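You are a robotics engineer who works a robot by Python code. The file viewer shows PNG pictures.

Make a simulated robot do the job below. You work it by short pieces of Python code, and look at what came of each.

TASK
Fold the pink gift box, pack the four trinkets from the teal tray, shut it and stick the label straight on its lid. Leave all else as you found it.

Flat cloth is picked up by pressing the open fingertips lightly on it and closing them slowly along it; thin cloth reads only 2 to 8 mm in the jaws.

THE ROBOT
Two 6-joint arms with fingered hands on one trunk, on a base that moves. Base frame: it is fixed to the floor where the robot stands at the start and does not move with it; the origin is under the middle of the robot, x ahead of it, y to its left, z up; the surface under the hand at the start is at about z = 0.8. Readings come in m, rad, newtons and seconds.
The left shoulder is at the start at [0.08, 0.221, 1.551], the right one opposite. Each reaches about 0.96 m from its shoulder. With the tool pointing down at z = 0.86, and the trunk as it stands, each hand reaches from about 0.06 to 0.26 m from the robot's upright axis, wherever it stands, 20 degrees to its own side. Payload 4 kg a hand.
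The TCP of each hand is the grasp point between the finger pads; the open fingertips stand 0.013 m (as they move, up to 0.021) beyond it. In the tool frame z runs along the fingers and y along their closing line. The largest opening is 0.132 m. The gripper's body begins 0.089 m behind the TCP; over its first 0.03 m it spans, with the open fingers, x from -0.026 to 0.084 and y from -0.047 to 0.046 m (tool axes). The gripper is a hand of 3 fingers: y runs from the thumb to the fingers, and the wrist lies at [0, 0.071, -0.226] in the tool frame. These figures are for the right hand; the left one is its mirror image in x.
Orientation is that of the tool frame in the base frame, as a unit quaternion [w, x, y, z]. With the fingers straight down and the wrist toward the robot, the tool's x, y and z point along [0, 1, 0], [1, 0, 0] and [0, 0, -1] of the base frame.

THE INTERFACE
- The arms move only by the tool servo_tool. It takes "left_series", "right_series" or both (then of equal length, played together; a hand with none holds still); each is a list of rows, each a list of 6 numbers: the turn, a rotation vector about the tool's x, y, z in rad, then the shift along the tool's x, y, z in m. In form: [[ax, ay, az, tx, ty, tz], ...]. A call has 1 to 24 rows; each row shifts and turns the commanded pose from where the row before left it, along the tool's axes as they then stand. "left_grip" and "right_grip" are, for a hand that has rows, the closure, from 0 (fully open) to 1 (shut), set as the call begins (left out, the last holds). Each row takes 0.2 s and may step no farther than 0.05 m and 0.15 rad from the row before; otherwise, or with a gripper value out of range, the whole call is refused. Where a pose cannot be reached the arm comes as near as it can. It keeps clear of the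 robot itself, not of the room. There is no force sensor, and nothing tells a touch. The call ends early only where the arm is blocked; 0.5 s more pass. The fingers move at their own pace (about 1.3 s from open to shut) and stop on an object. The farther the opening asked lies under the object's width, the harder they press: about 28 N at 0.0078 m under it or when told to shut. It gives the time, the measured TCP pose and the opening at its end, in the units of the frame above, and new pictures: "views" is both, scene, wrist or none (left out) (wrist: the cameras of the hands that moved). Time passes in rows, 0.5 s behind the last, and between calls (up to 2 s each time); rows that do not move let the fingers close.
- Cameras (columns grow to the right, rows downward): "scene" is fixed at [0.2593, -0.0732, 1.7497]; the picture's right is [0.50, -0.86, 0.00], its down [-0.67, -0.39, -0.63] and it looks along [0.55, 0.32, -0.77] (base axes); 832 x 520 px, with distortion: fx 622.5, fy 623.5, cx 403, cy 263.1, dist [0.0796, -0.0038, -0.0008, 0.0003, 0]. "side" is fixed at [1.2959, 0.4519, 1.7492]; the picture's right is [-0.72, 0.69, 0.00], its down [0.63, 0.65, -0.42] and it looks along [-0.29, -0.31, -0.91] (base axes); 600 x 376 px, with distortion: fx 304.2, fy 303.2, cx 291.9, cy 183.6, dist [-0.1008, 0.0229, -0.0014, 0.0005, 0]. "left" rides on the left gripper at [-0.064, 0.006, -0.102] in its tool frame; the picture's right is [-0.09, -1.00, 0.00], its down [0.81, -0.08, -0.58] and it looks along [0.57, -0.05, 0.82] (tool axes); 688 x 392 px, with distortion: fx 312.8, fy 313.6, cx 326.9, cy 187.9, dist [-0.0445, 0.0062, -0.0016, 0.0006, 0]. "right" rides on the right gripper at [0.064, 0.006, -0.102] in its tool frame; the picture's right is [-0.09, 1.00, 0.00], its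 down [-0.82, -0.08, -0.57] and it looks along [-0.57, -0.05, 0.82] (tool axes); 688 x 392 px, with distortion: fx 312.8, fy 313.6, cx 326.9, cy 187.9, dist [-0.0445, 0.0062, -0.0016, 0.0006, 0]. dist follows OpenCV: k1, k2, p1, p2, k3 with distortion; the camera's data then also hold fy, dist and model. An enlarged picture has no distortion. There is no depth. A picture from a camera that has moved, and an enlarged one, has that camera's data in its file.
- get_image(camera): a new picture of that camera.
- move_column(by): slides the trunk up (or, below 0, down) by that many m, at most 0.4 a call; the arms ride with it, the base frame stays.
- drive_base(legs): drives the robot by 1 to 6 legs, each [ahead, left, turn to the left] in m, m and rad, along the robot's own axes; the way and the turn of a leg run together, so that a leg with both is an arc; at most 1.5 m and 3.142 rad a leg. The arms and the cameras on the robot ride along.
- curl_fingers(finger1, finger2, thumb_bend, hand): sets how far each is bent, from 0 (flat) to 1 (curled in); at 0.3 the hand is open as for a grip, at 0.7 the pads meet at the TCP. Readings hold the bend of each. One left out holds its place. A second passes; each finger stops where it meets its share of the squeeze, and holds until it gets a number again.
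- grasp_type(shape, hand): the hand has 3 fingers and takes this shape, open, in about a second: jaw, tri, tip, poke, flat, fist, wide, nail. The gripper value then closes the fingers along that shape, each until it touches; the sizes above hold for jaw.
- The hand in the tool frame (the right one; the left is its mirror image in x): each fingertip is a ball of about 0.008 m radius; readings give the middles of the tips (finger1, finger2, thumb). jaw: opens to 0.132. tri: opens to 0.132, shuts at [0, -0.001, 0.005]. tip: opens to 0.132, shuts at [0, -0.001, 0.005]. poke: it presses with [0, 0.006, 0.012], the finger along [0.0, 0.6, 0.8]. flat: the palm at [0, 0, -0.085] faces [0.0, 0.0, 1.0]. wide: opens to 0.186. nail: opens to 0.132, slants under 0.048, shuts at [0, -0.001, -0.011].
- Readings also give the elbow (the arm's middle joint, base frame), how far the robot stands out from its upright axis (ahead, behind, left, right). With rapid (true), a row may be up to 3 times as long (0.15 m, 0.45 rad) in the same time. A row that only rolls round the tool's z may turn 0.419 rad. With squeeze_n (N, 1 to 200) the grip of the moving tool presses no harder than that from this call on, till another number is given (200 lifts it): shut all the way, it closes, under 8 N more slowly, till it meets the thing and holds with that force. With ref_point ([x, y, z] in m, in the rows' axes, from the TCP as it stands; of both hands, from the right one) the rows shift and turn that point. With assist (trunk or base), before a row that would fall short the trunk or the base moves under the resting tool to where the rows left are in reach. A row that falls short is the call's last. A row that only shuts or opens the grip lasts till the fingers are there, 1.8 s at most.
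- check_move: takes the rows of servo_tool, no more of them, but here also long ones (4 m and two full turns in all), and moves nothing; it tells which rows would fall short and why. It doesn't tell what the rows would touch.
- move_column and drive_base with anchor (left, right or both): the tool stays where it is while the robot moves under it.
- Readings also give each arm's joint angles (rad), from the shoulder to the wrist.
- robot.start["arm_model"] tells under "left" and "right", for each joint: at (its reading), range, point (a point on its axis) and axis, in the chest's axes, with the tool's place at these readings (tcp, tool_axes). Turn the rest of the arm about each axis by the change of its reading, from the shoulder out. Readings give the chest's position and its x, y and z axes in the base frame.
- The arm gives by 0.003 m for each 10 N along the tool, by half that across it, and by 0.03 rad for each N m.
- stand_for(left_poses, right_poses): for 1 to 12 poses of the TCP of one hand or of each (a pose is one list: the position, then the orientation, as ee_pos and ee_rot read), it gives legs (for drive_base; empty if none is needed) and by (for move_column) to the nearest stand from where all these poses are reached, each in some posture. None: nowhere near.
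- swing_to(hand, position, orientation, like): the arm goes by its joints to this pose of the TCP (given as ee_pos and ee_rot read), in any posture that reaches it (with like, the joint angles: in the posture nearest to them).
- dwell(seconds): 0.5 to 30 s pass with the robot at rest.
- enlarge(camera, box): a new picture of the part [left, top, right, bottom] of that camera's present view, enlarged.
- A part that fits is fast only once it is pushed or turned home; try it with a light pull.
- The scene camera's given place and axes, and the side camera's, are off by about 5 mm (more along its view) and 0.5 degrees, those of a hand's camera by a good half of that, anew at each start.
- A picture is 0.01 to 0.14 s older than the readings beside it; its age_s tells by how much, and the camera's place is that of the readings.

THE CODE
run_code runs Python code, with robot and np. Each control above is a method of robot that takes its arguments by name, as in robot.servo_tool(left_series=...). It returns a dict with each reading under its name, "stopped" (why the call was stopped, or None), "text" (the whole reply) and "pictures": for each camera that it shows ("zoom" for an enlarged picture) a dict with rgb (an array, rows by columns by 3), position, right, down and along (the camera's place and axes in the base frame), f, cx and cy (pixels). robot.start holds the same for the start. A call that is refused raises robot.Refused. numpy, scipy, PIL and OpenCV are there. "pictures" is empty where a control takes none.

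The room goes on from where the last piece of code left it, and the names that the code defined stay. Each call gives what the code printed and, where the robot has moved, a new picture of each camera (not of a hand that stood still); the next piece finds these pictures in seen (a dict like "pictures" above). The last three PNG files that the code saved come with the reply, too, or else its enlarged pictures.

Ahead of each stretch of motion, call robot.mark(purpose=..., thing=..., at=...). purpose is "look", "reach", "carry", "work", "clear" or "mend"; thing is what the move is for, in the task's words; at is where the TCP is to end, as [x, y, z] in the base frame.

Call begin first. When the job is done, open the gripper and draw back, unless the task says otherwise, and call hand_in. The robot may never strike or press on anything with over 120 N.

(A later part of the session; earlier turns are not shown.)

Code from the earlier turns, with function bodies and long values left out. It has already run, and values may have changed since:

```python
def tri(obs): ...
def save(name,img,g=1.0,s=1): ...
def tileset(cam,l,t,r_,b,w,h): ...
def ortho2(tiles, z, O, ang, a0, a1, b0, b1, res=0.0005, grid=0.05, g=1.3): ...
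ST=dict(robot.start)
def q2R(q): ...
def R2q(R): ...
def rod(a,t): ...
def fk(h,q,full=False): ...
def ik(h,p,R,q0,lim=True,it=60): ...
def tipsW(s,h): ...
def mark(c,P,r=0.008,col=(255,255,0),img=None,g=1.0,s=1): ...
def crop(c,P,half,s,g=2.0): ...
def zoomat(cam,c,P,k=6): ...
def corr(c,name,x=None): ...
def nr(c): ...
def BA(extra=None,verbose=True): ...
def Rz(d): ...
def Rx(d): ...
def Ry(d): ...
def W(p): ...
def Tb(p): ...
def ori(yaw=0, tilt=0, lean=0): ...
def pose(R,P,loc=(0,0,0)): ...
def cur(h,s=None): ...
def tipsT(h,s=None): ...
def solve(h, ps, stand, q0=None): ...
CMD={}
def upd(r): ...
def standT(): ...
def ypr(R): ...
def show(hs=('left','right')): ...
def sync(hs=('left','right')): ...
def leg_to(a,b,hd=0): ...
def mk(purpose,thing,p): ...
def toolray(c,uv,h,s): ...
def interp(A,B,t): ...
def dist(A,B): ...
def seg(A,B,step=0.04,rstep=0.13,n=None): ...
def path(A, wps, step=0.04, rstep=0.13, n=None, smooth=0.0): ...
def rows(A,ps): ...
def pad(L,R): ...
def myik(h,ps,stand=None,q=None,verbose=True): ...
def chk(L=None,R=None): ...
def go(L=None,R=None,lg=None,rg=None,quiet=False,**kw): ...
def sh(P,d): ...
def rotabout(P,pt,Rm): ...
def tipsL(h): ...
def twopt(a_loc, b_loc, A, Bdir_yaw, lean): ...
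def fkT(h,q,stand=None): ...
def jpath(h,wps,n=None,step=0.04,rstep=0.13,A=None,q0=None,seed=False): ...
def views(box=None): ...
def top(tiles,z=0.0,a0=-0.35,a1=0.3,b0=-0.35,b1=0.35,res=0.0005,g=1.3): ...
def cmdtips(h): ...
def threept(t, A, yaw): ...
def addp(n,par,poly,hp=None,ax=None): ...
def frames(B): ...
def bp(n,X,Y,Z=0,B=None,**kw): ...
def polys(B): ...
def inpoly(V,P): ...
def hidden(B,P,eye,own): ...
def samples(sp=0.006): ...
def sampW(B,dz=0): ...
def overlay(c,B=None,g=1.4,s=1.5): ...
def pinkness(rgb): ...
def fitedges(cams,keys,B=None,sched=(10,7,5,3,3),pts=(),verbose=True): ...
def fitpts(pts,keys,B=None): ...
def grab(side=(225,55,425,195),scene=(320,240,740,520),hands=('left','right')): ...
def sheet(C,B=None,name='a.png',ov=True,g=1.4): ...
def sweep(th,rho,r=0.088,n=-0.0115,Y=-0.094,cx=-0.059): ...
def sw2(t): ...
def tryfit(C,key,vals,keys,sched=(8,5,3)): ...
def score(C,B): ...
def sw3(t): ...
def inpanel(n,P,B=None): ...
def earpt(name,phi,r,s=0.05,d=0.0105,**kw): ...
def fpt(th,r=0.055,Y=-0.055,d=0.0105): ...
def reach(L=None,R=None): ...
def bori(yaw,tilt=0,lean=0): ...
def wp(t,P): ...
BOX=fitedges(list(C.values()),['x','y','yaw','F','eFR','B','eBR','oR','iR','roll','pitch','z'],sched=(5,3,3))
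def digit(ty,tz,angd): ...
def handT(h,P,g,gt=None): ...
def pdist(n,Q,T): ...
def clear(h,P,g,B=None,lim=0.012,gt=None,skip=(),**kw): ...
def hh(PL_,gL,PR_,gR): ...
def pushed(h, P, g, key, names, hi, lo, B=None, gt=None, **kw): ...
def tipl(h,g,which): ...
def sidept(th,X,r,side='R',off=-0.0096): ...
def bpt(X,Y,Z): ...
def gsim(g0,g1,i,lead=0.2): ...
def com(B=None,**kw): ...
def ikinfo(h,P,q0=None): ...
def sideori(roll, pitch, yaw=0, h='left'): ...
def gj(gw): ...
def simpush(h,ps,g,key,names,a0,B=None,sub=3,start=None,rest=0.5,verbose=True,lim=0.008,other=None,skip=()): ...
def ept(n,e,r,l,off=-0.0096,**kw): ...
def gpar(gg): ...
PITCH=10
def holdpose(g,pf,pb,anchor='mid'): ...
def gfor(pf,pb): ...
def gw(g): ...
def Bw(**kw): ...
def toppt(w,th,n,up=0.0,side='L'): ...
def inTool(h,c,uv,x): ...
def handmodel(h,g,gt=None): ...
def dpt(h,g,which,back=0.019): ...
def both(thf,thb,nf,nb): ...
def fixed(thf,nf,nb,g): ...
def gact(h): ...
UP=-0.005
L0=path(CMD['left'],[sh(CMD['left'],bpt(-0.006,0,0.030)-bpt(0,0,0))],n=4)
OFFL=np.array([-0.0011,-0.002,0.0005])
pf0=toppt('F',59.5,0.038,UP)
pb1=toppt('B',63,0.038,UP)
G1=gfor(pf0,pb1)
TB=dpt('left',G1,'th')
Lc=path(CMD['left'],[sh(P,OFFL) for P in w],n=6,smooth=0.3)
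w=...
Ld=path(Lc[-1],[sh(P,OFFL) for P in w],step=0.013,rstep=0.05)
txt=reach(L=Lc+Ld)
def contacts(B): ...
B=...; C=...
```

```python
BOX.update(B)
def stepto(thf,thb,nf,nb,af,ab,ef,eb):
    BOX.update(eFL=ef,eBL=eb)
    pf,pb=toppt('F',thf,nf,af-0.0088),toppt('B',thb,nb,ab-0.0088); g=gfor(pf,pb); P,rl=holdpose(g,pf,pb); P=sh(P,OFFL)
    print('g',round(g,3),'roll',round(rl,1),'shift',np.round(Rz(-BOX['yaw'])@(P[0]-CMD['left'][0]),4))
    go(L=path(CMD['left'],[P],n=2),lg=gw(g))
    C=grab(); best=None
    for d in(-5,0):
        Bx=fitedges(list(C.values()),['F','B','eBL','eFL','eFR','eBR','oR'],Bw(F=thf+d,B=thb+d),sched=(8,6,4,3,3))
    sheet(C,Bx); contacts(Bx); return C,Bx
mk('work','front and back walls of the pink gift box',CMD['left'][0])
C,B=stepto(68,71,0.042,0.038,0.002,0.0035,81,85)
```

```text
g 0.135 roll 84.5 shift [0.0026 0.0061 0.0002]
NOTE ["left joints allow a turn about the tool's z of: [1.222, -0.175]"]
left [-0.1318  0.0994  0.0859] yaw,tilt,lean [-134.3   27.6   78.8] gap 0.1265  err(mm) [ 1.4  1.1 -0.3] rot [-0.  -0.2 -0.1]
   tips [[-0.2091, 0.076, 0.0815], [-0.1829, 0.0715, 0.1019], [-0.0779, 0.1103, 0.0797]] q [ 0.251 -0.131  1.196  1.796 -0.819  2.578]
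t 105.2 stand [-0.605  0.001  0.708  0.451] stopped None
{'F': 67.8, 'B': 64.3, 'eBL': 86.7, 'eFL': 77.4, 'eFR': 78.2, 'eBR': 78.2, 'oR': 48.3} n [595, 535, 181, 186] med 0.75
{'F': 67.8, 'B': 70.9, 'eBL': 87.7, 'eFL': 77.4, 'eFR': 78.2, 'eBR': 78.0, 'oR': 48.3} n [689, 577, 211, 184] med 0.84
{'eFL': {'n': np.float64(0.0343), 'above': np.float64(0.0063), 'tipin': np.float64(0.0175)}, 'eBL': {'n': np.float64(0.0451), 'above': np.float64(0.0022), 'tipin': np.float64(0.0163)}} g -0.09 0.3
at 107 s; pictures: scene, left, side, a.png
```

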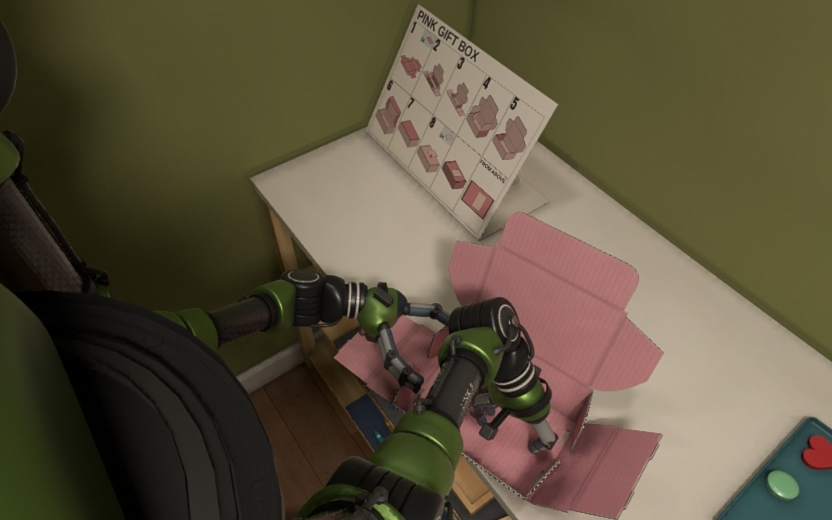

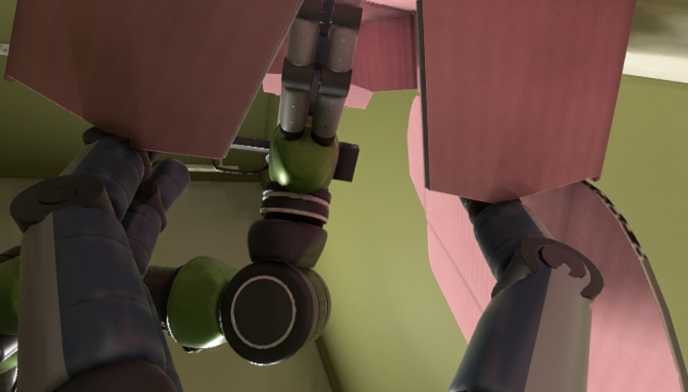

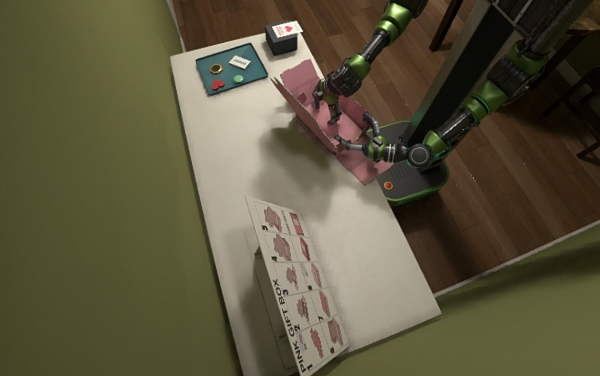

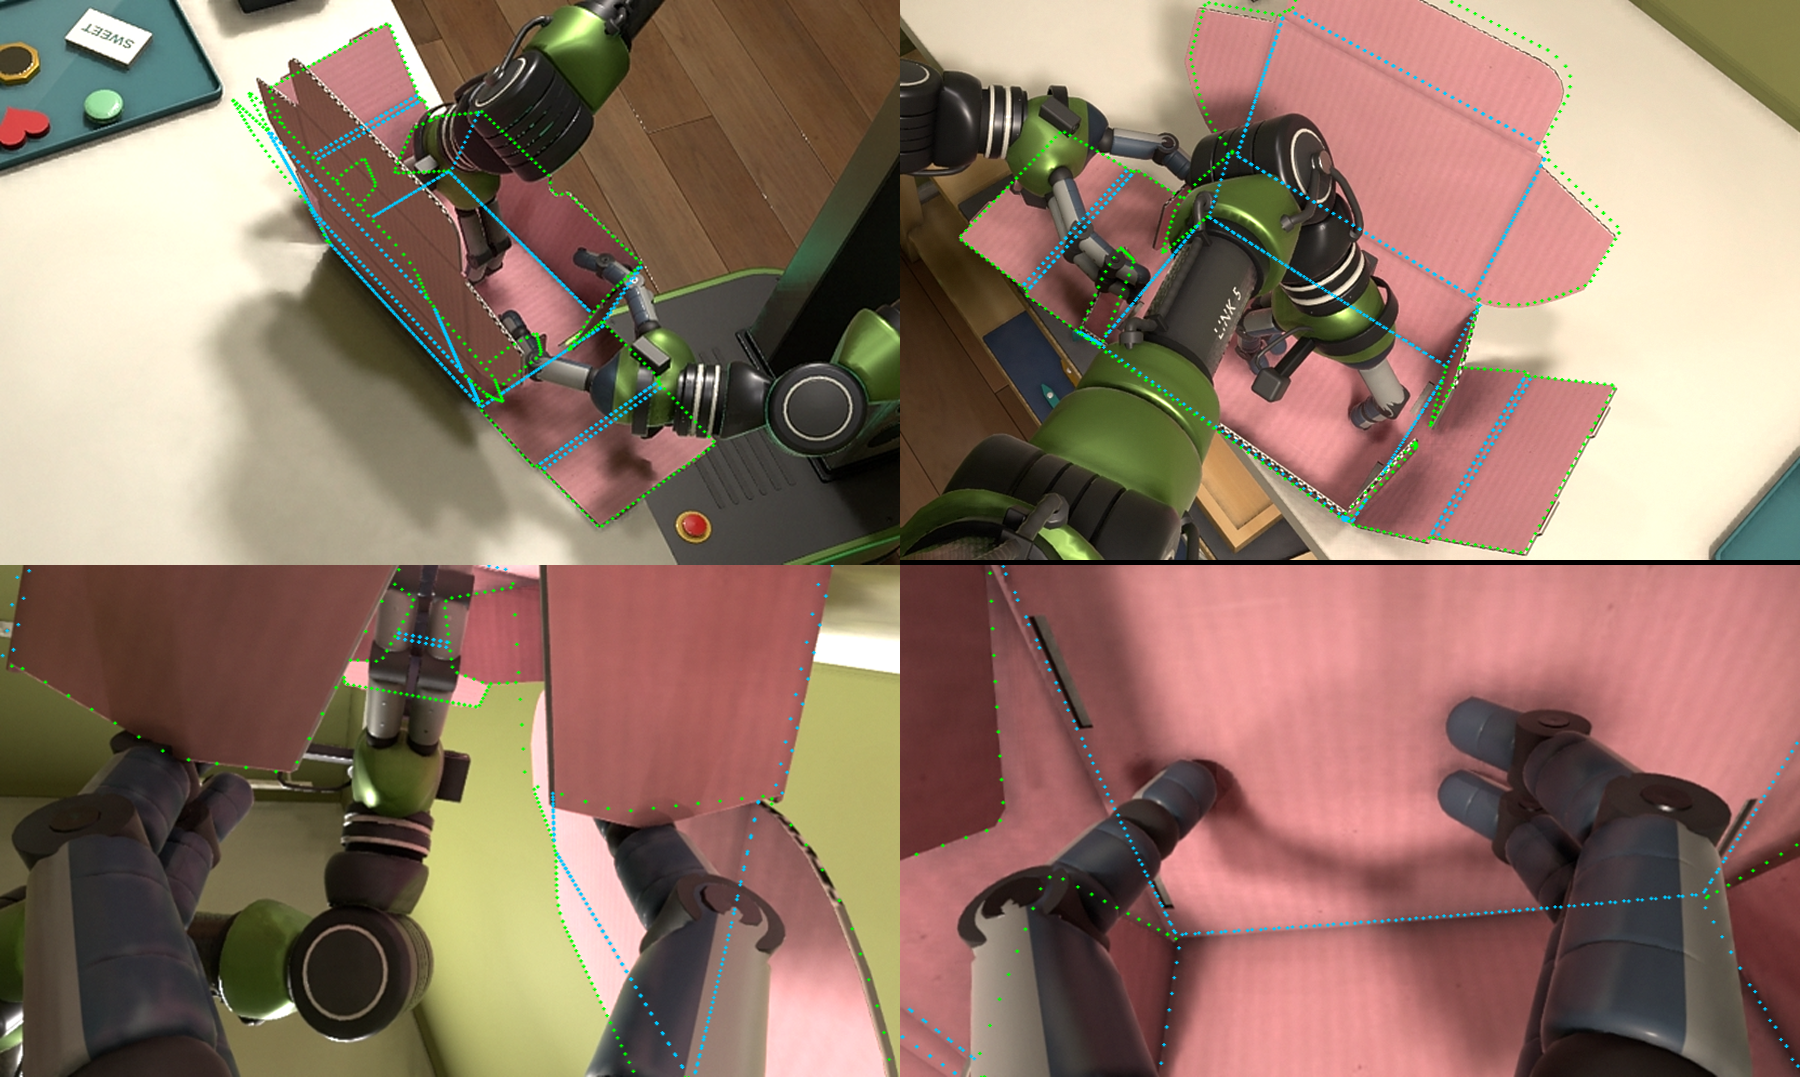

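```python
C=grab()
def bestfit(C,keys,starts,sched=(8,6,4,3,3),scorekeys=None):
    res=[]
    import io,contextlib
    for s in starts:
        buf=io.StringIO()
        with contextlib.redirect_stdout(buf): Bx=fitedges(list(C.values()),keys,Bw(**s),sched=sched)
        t=buf.getvalue().strip(); n=sum(eval(t[t.index(' n ')+3:t.index(' med')])); res.append((n,t,Bx))
    res.sort(key=lambda x:-x[0]); print(res[0][1]); return res[0][2]
B=bestfit(C,['F','B','eBL','eFL','eFR','eBR','oR'],[dict(F=f_,B=b_) for f_,b_ in((66,62),(68,68),(70,74),(72,80))])
sheet(C,B)
r=robot.check_move(left_series=[[0,0,0,0,0,0]]); print(r['text'][:800])
```

```text
{'F': 69.2, 'B': 70.3, 'eBL': 89.2, 'eFL': 78.6, 'eFR': 79.4, 'eBR': 77.4, 'oR': 48.3} n [897, 649, 204, 174] med 0.92
every row is in reach
left fingertips at the last pose, as now bent (base frame): [[0.663, 0.153, 0.882], [0.665, 0.149, 0.906], [0.791, 0.138, 0.882]]
at 107 s; pictures: scene, side, a.png
```

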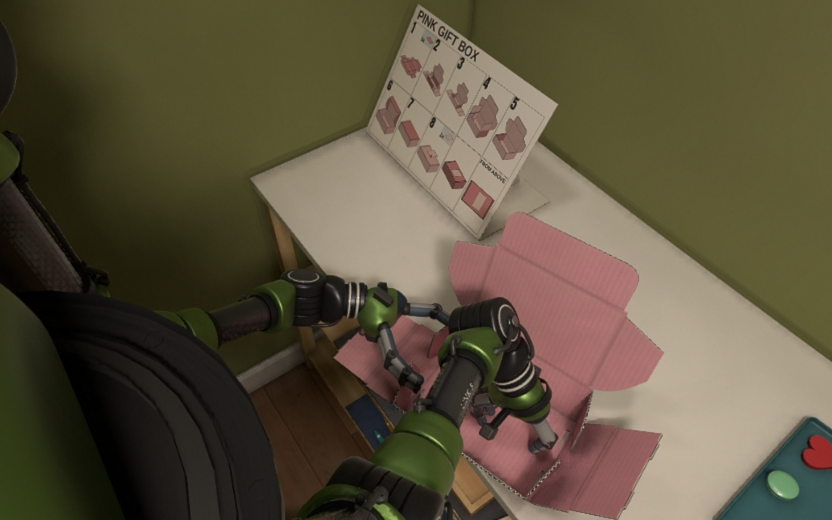

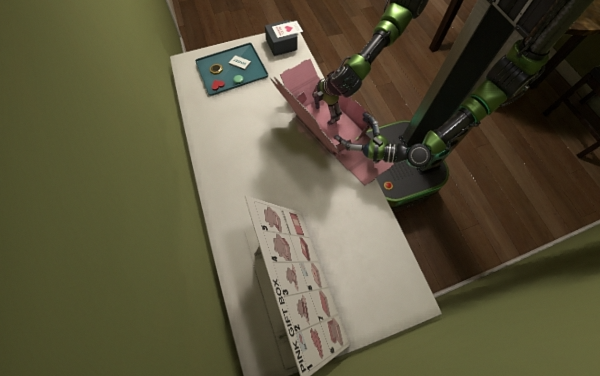

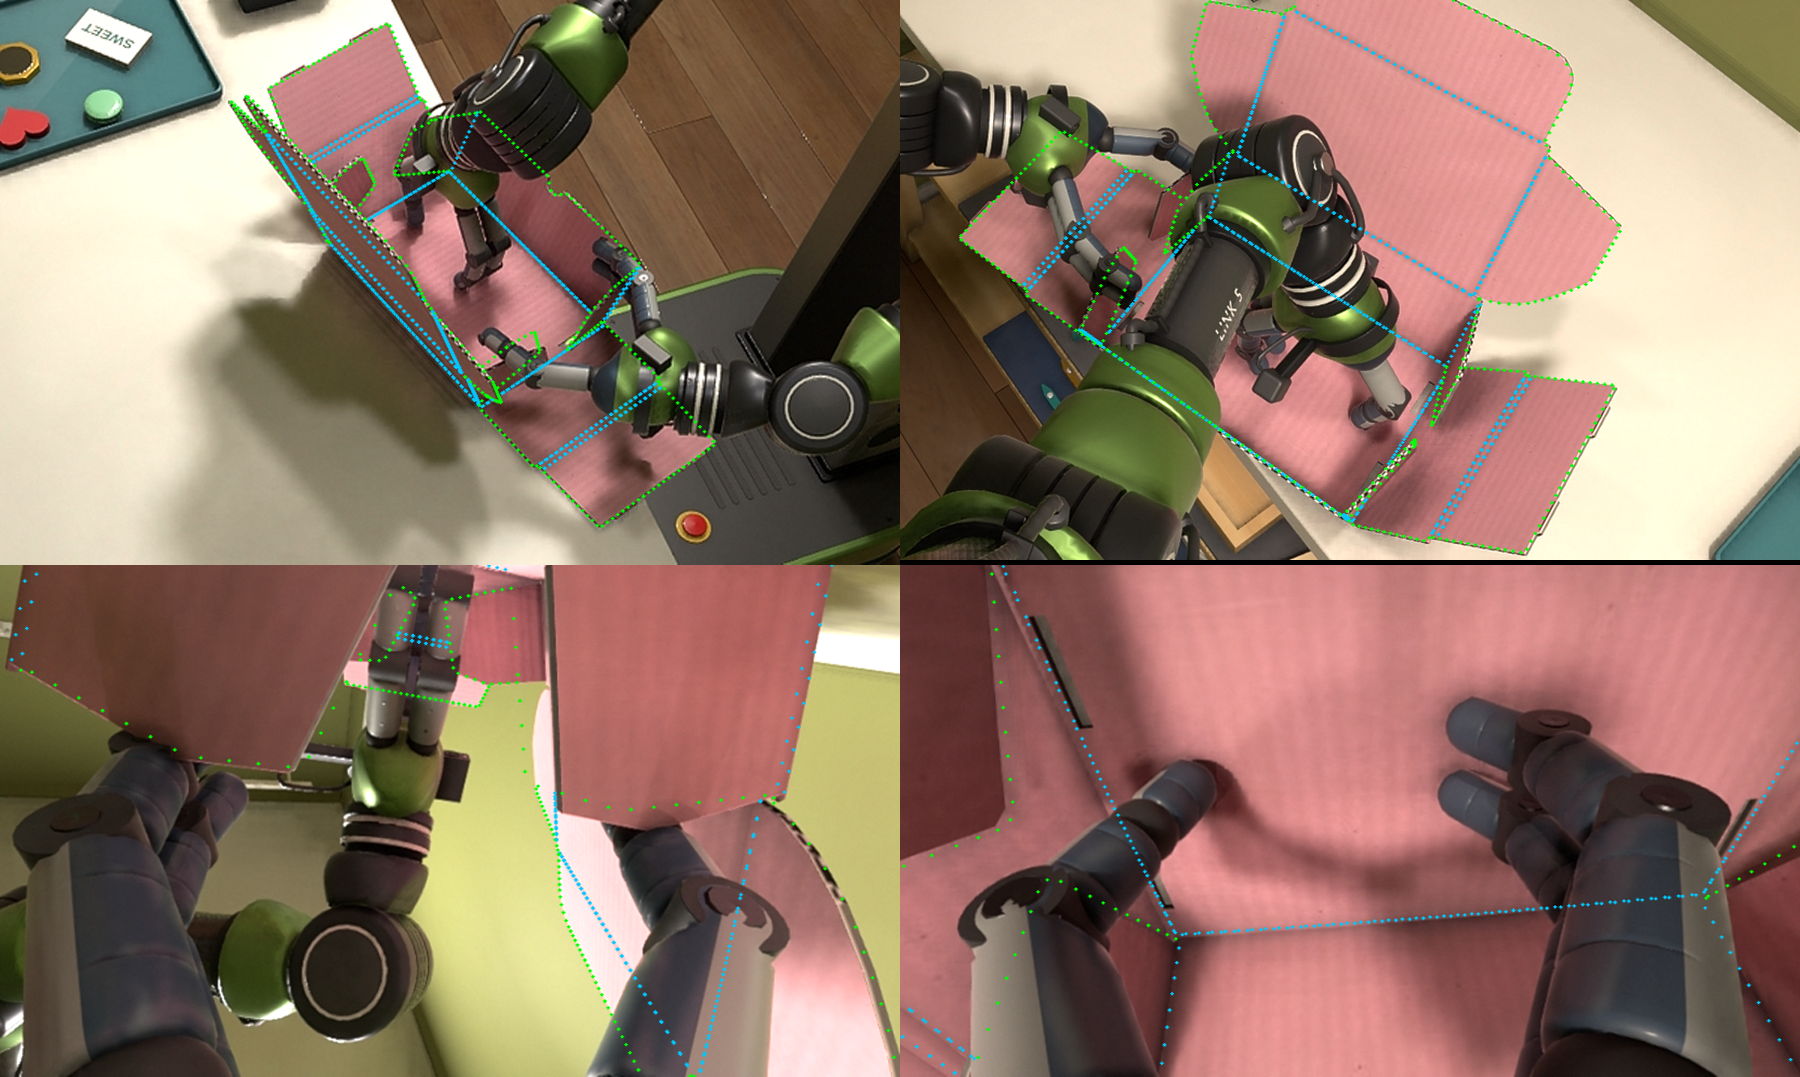

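```python
BOX.update(B)
B=bestfit(C,['F','B','eBL','eFL'],[dict(eBL=e_,eFL=f_) for e_,f_ in((66,72),(71,75),(76,78),(81,70))],sched=(4,3,3))
def tipsnow(h):
    t=(cmdtips(h)-CMD[h][0])@CMD[h][1]; return t
print(tipsnow('left'))
def gact(h,t=None):
    t=tipsL(h) if t is None else t; return (0.074-t[0,1])/0.066,(0.075+t[2,1])/0.066
def contacts(B,now=True):
    gf,gt=gact('left',tipsnow('left') if now else None); Q,r_,N=handT('left',cur('left'),gf,gt); T_=frames(B); out={}
    for n,w_ in(('eFL','f1'),('eBL','th')):
        idx=[i for i,x in enumerate(N) if x.startswith(w_) and 'prox' not in x]; q=(Q[idx]-T_[n][0])@T_[n][1]; z=q[:,2]+0.0008
        c=[np.interp(0,z,q[:,k]) for k in(0,1)]; r=abs(c[0])-0.0765; l=c[1]-0.1145
        out[n]='n %.4f above %.4f tipin %.4f'%(l,r-np.interp(l,[0,0.0475,0.0735],[0.0735,0.070,0.0565]),z[-1])
    print(out,'g',round(gf,2),round(gt,2))
contacts(B); sheet(C,B)
```

```text
{'F': 69.3, 'B': 70.3, 'eBL': 73.0, 'eFL': 75.5} n [893, 655, 313, 180] med 0.75
[[-0.0125  0.0617  0.0059]
 [ 0.0119  0.0615  0.0054]
 [-0.0004 -0.0666  0.0048]]
{'eFL': 'n 0.0436 above 0.0033 tipin 0.0250', 'eBL': 'n 0.0417 above 0.0048 tipin 0.0242'} g 0.19 0.13
at 107 s; pictures: scene, side, a.png
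```

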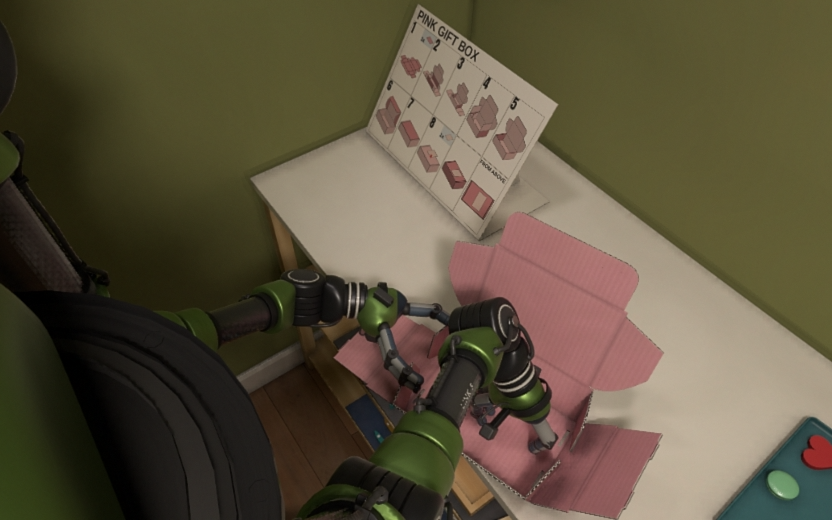

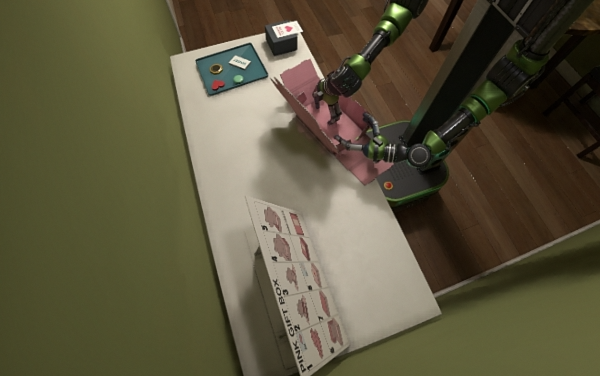

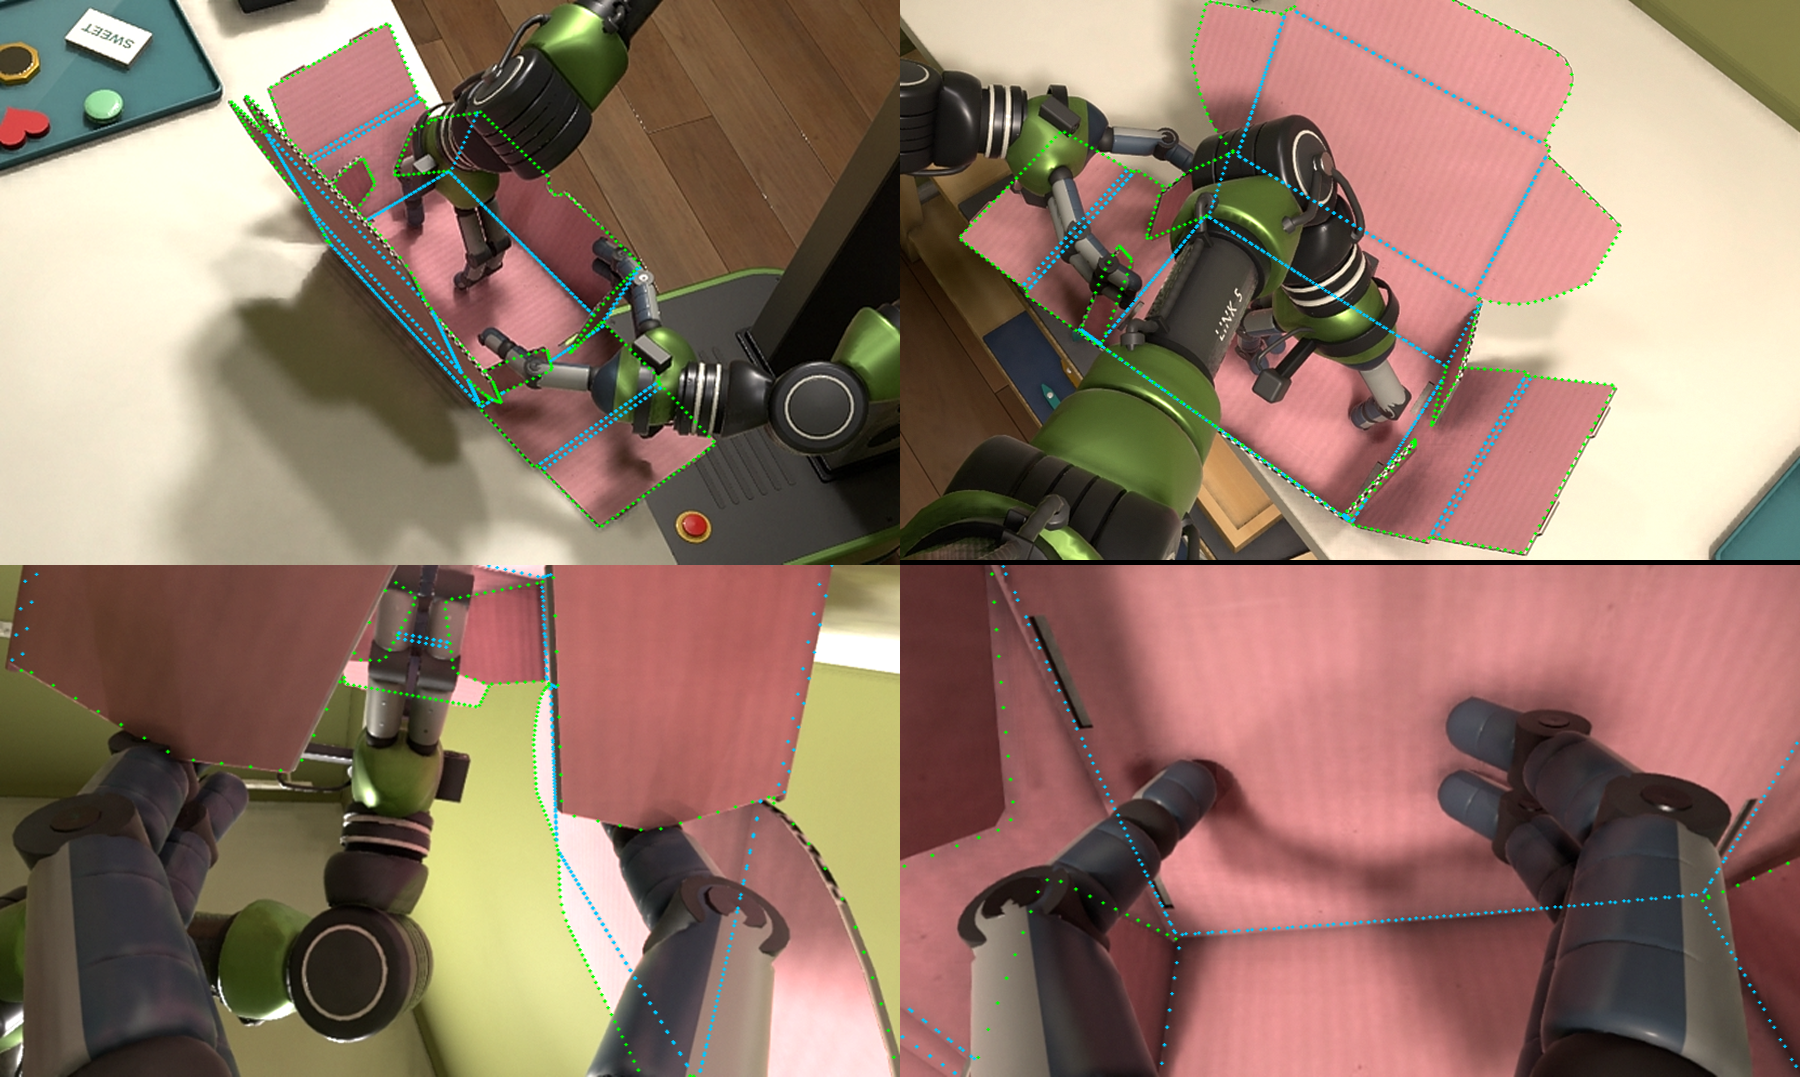

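```python
BOX.update(B)
def dpt(h,g,which,back=0.024):
    S,N=handmodel(h,g); i=list(N).index(which+'tip'); d=S[i,:3]-S[i-6,:3]; return S[i,:3]-d/np.linalg.norm(d)*back
def bend(g): return float(0.3+0.4*g)
def plan2(thf,thb,nf,nb,af,ab,ef,eb):
    BOX.update(eFL=ef,eBL=eb)
    pf,pb=toppt('F',thf,nf,af-0.0088),toppt('B',thb,nb,ab-0.0088); g=gfor(pf,pb); P,rl=holdpose(g,pf,pb); P=sh(P,OFFL)
    print('g',round(g,3),'bend',round(bend(g),3),'roll',round(rl,1),'shift',np.round(Rz(-BOX['yaw'])@(P[0]-CMD['left'][0]),4)); return P,g
P,g=plan2(78,78,0.042,0.041,0.002,0.003,76,75)
mk('work','front and back walls of the pink gift box',P[0])
go(L=[P],quiet=True)
r=upd(robot.curl_fingers(finger1=bend(g),finger2=bend(g),thumb_bend=bend(g),hand='left')); show(('left',)); print(ST['left_bend'],ST['left_shape'],r['stopped'])
```

```text
g 0.476 bend 0.49 roll 83.8 shift [ 0.0008  0.0022 -0.0034]
NOTE ["left joints allow a turn about the tool's z of: [1.222, -0.175]"]
left [-0.1314  0.1031  0.0853] yaw,tilt,lean [-131.7   30.2   78.5] gap 0.1119  err(mm) [1.7 2.4 2.5] rot [ 0.  -0.4 -0.2]
   tips [[-0.1991, 0.0789, 0.08], [-0.1692, 0.083, 0.1002], [-0.0786, 0.1173, 0.0786]] q [ 0.26  -0.124  1.187  1.784 -0.824  2.592]
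t 108.8 stand [-0.605 -0.     0.707  0.565] stopped None
[0.32, 0.49, 0.42] fingers None
at 109 s; pictures: scene, side
```

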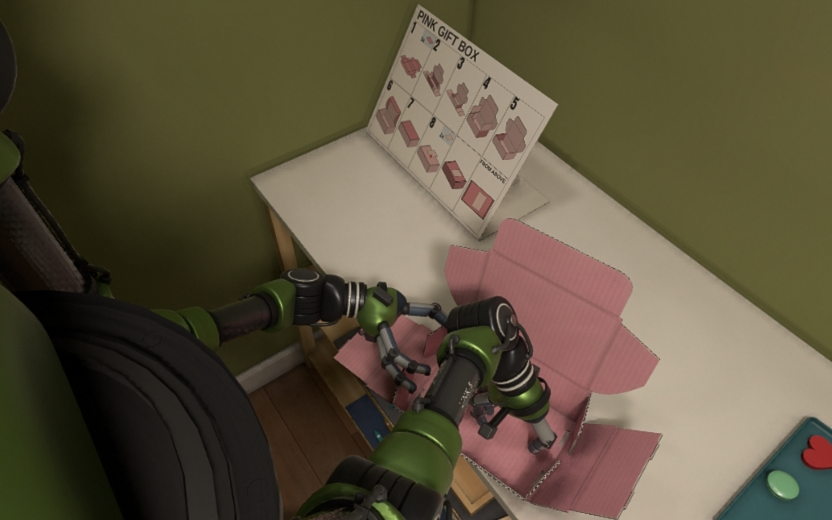

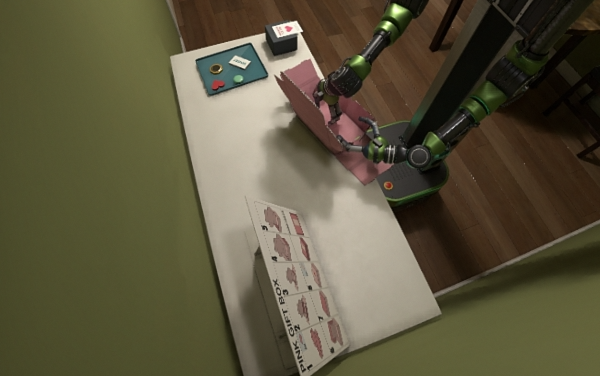

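```python
C=grab()
B=bestfit(C,['F','B','eBL','eFL','eFR','eBR','oR'],[dict(F=f_,B=b_) for f_,b_ in((70,70),(74,74),(78,78),(82,82))],sched=(6,4,3,3))
contacts(B); sheet(C,B)
```

```text
{'F': 68.5, 'B': 75.1, 'eBL': 67.8, 'eFL': 76.7, 'eFR': 79.6, 'eBR': 77.4, 'oR': 47.9} n [692, 660, 290, 184] med 0.74
{'eFL': 'n 0.0420 above 0.0030 tipin 0.0203', 'eBL': 'n 0.0388 above 0.0060 tipin 0.0242'} g 0.09 0.27
at 109 s; pictures: scene, side, a.png
```

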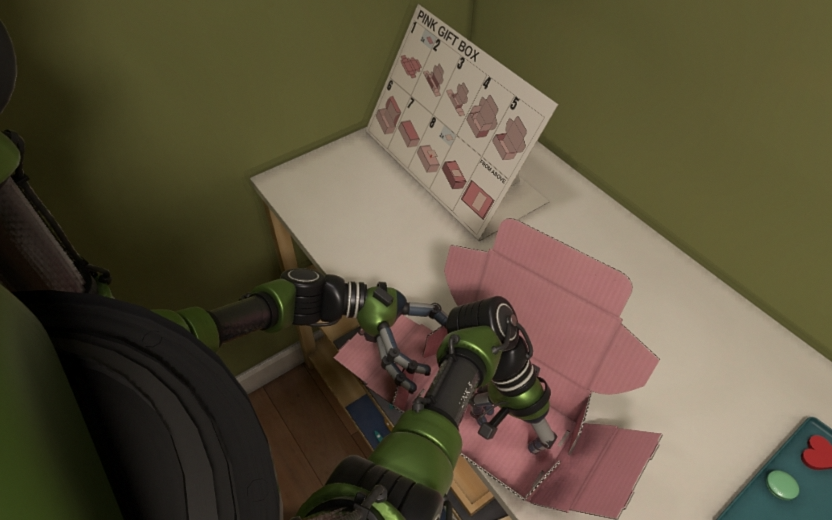

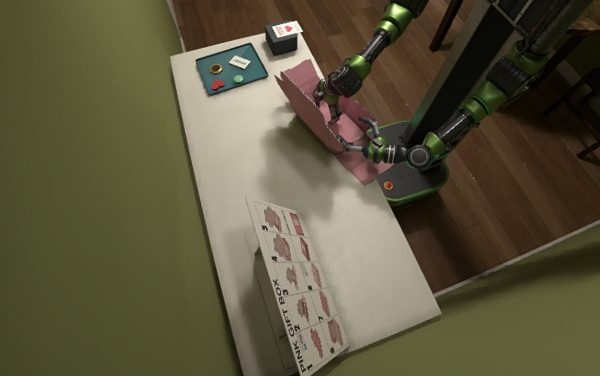

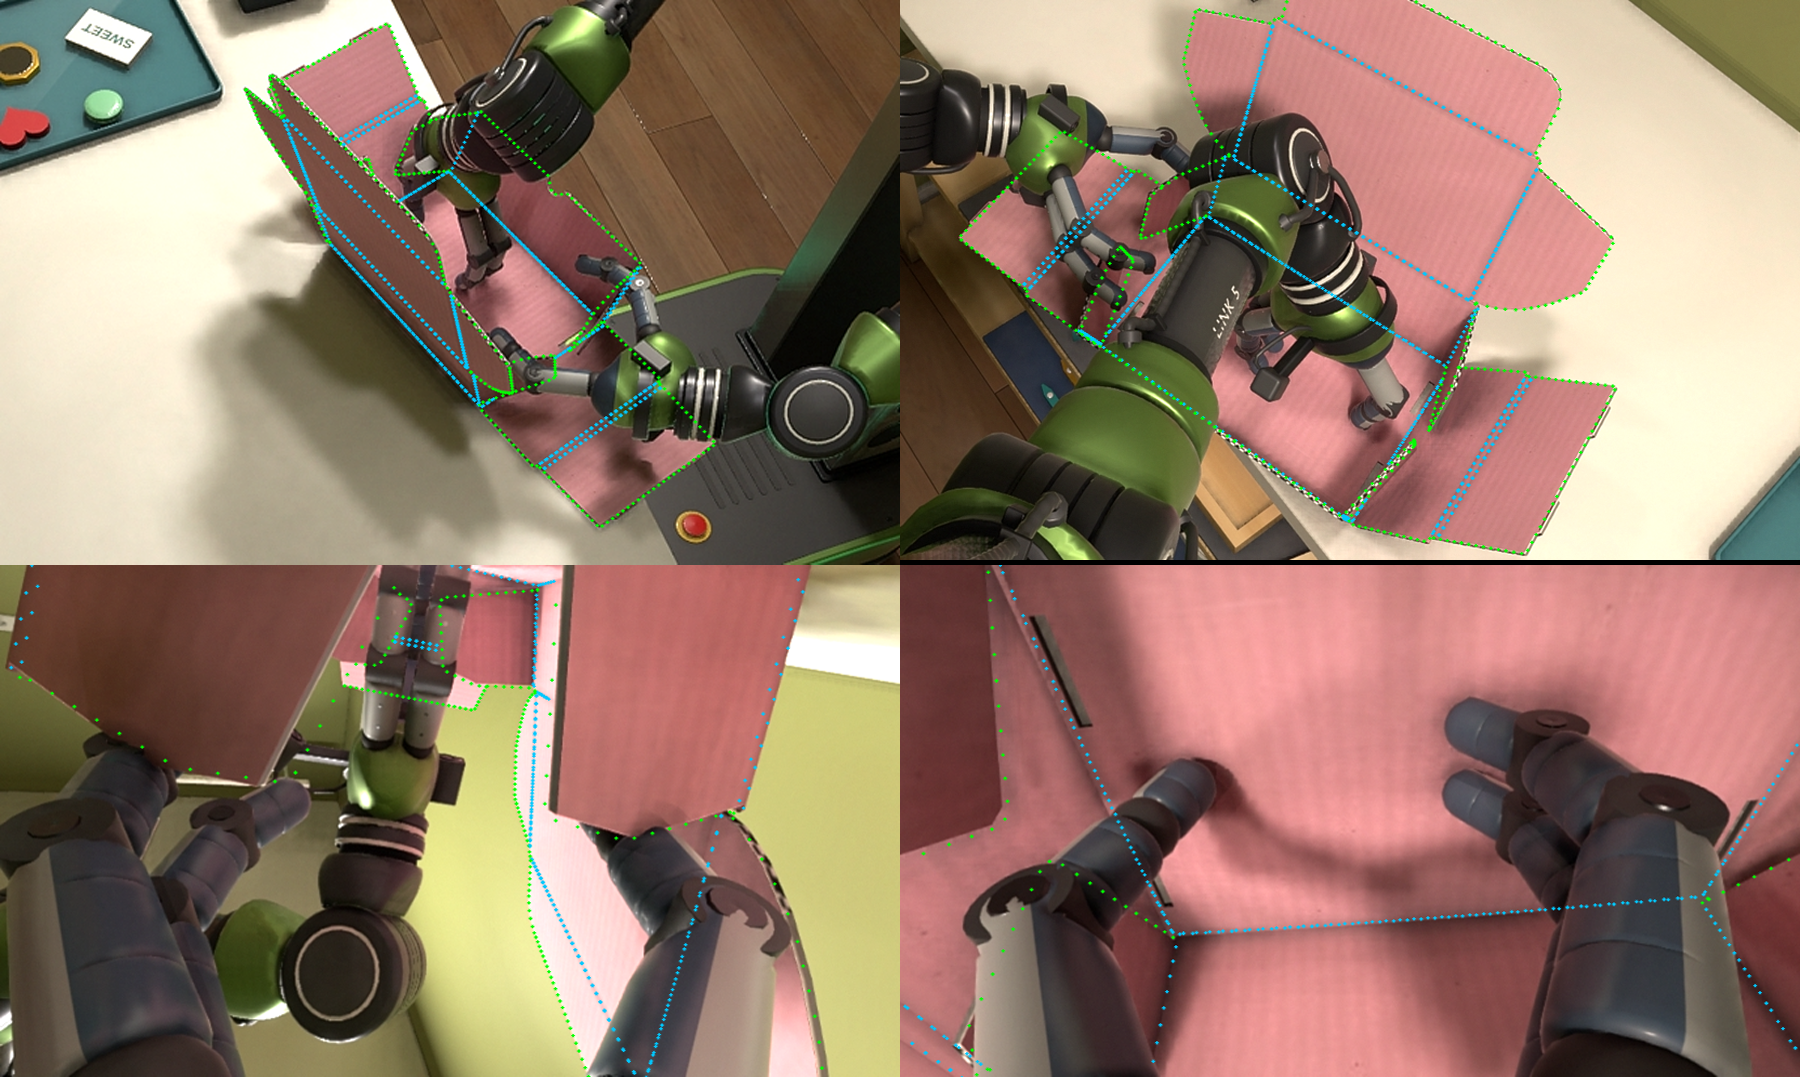

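```python
BOX.update(B)
GW=0.08; G4=gj(GW)
P=sh(CMD['left'],bpt(0.002,-0.008,0.013)-bpt(0,0,0))
print(clear('left',P,G4,Bw(F=58,B=57,eBL=78,eFL=80),lim=0.02))
mk('mend','front and back walls of the pink gift box',P[0])
go(L=path(CMD['left'],[P],n=3),lg=GW,squeeze_n=200)
print(tipsL('left'),ST['left_shape'])
```

```text
{'eFL': 'f1mid 5.8', 'eBL': 'thmid 0.8'}
NOTE ["left joints allow a turn about the tool's z of: [1.396, -0.175]"]
left [-0.1264  0.0952  0.094 ] yaw,tilt,lean [-130.    32.1   78.5] gap 0.1774  err(mm) [ 2.4  1.6 -1.8] rot [-0.2 -0.1 -0.4]
   tips [[-0.2259, 0.0767, 0.0943], [-0.2098, 0.0699, 0.115], [-0.0357, 0.1379, 0.0848]] q [ 0.23  -0.136  1.232  1.768 -0.794  2.635]
t 110.1 stand [-0.604  0.     0.707  0.451] stopped None
[[-0.0125  0.0997 -0.0117]
 [ 0.0111  0.0888 -0.0041]
 [-0.0006 -0.1    -0.012 ]] wide
at 110 s; pictures: scene, left, side
```

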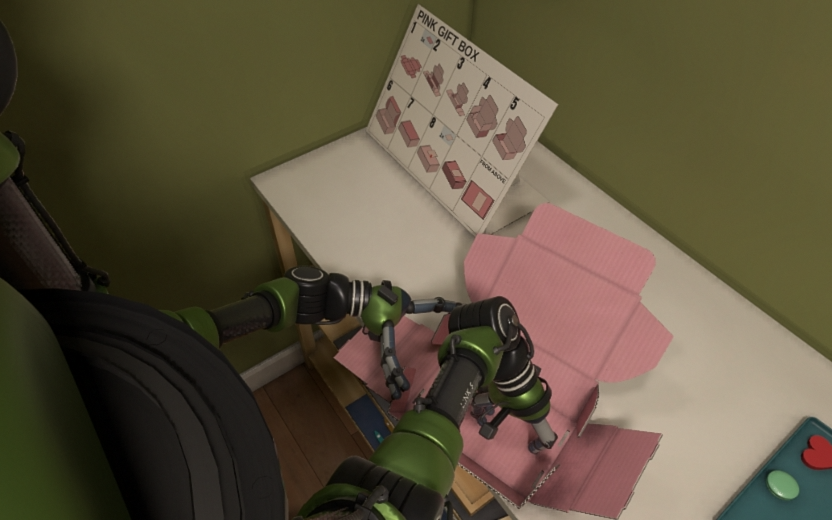

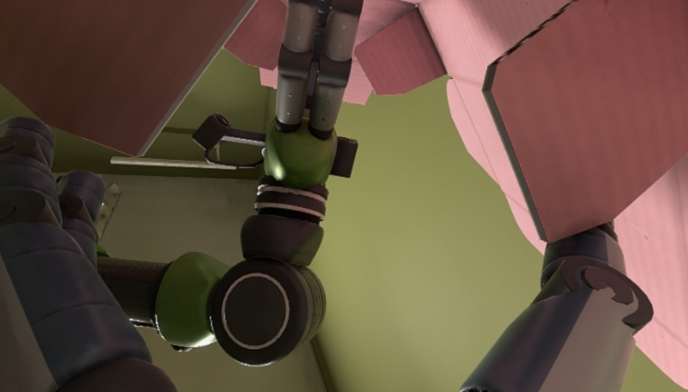

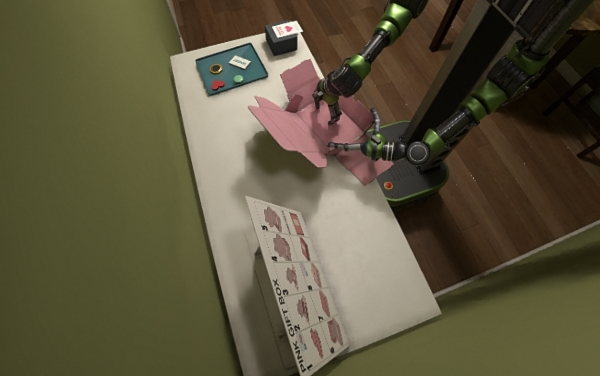

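```python
C=grab()
B=bestfit(C,['F','B','eBL','eFL','eFR','eBR','oR'],[dict(F=58,B=b_,eBL=e_,eFL=80) for b_,e_ in((48,80),(53,74),(57,82),(60,70))],sched=(8,6,4,3,3))
contacts(B); sheet(C,B)
```

```text
{'F': 58.3, 'B': 46.0, 'eBL': 71.7, 'eFL': 76.1, 'eFR': 79.3, 'eBR': 77.3, 'oR': 48.4} n [788, 597, 285, 135] med 0.72
{'eFL': 'n 0.0509 above 0.0140 tipin 0.0177', 'eBL': 'n 0.0639 above 0.0082 tipin 0.0180'} g -0.3 -0.35
at 110 s; pictures: scene, side, a.png
```

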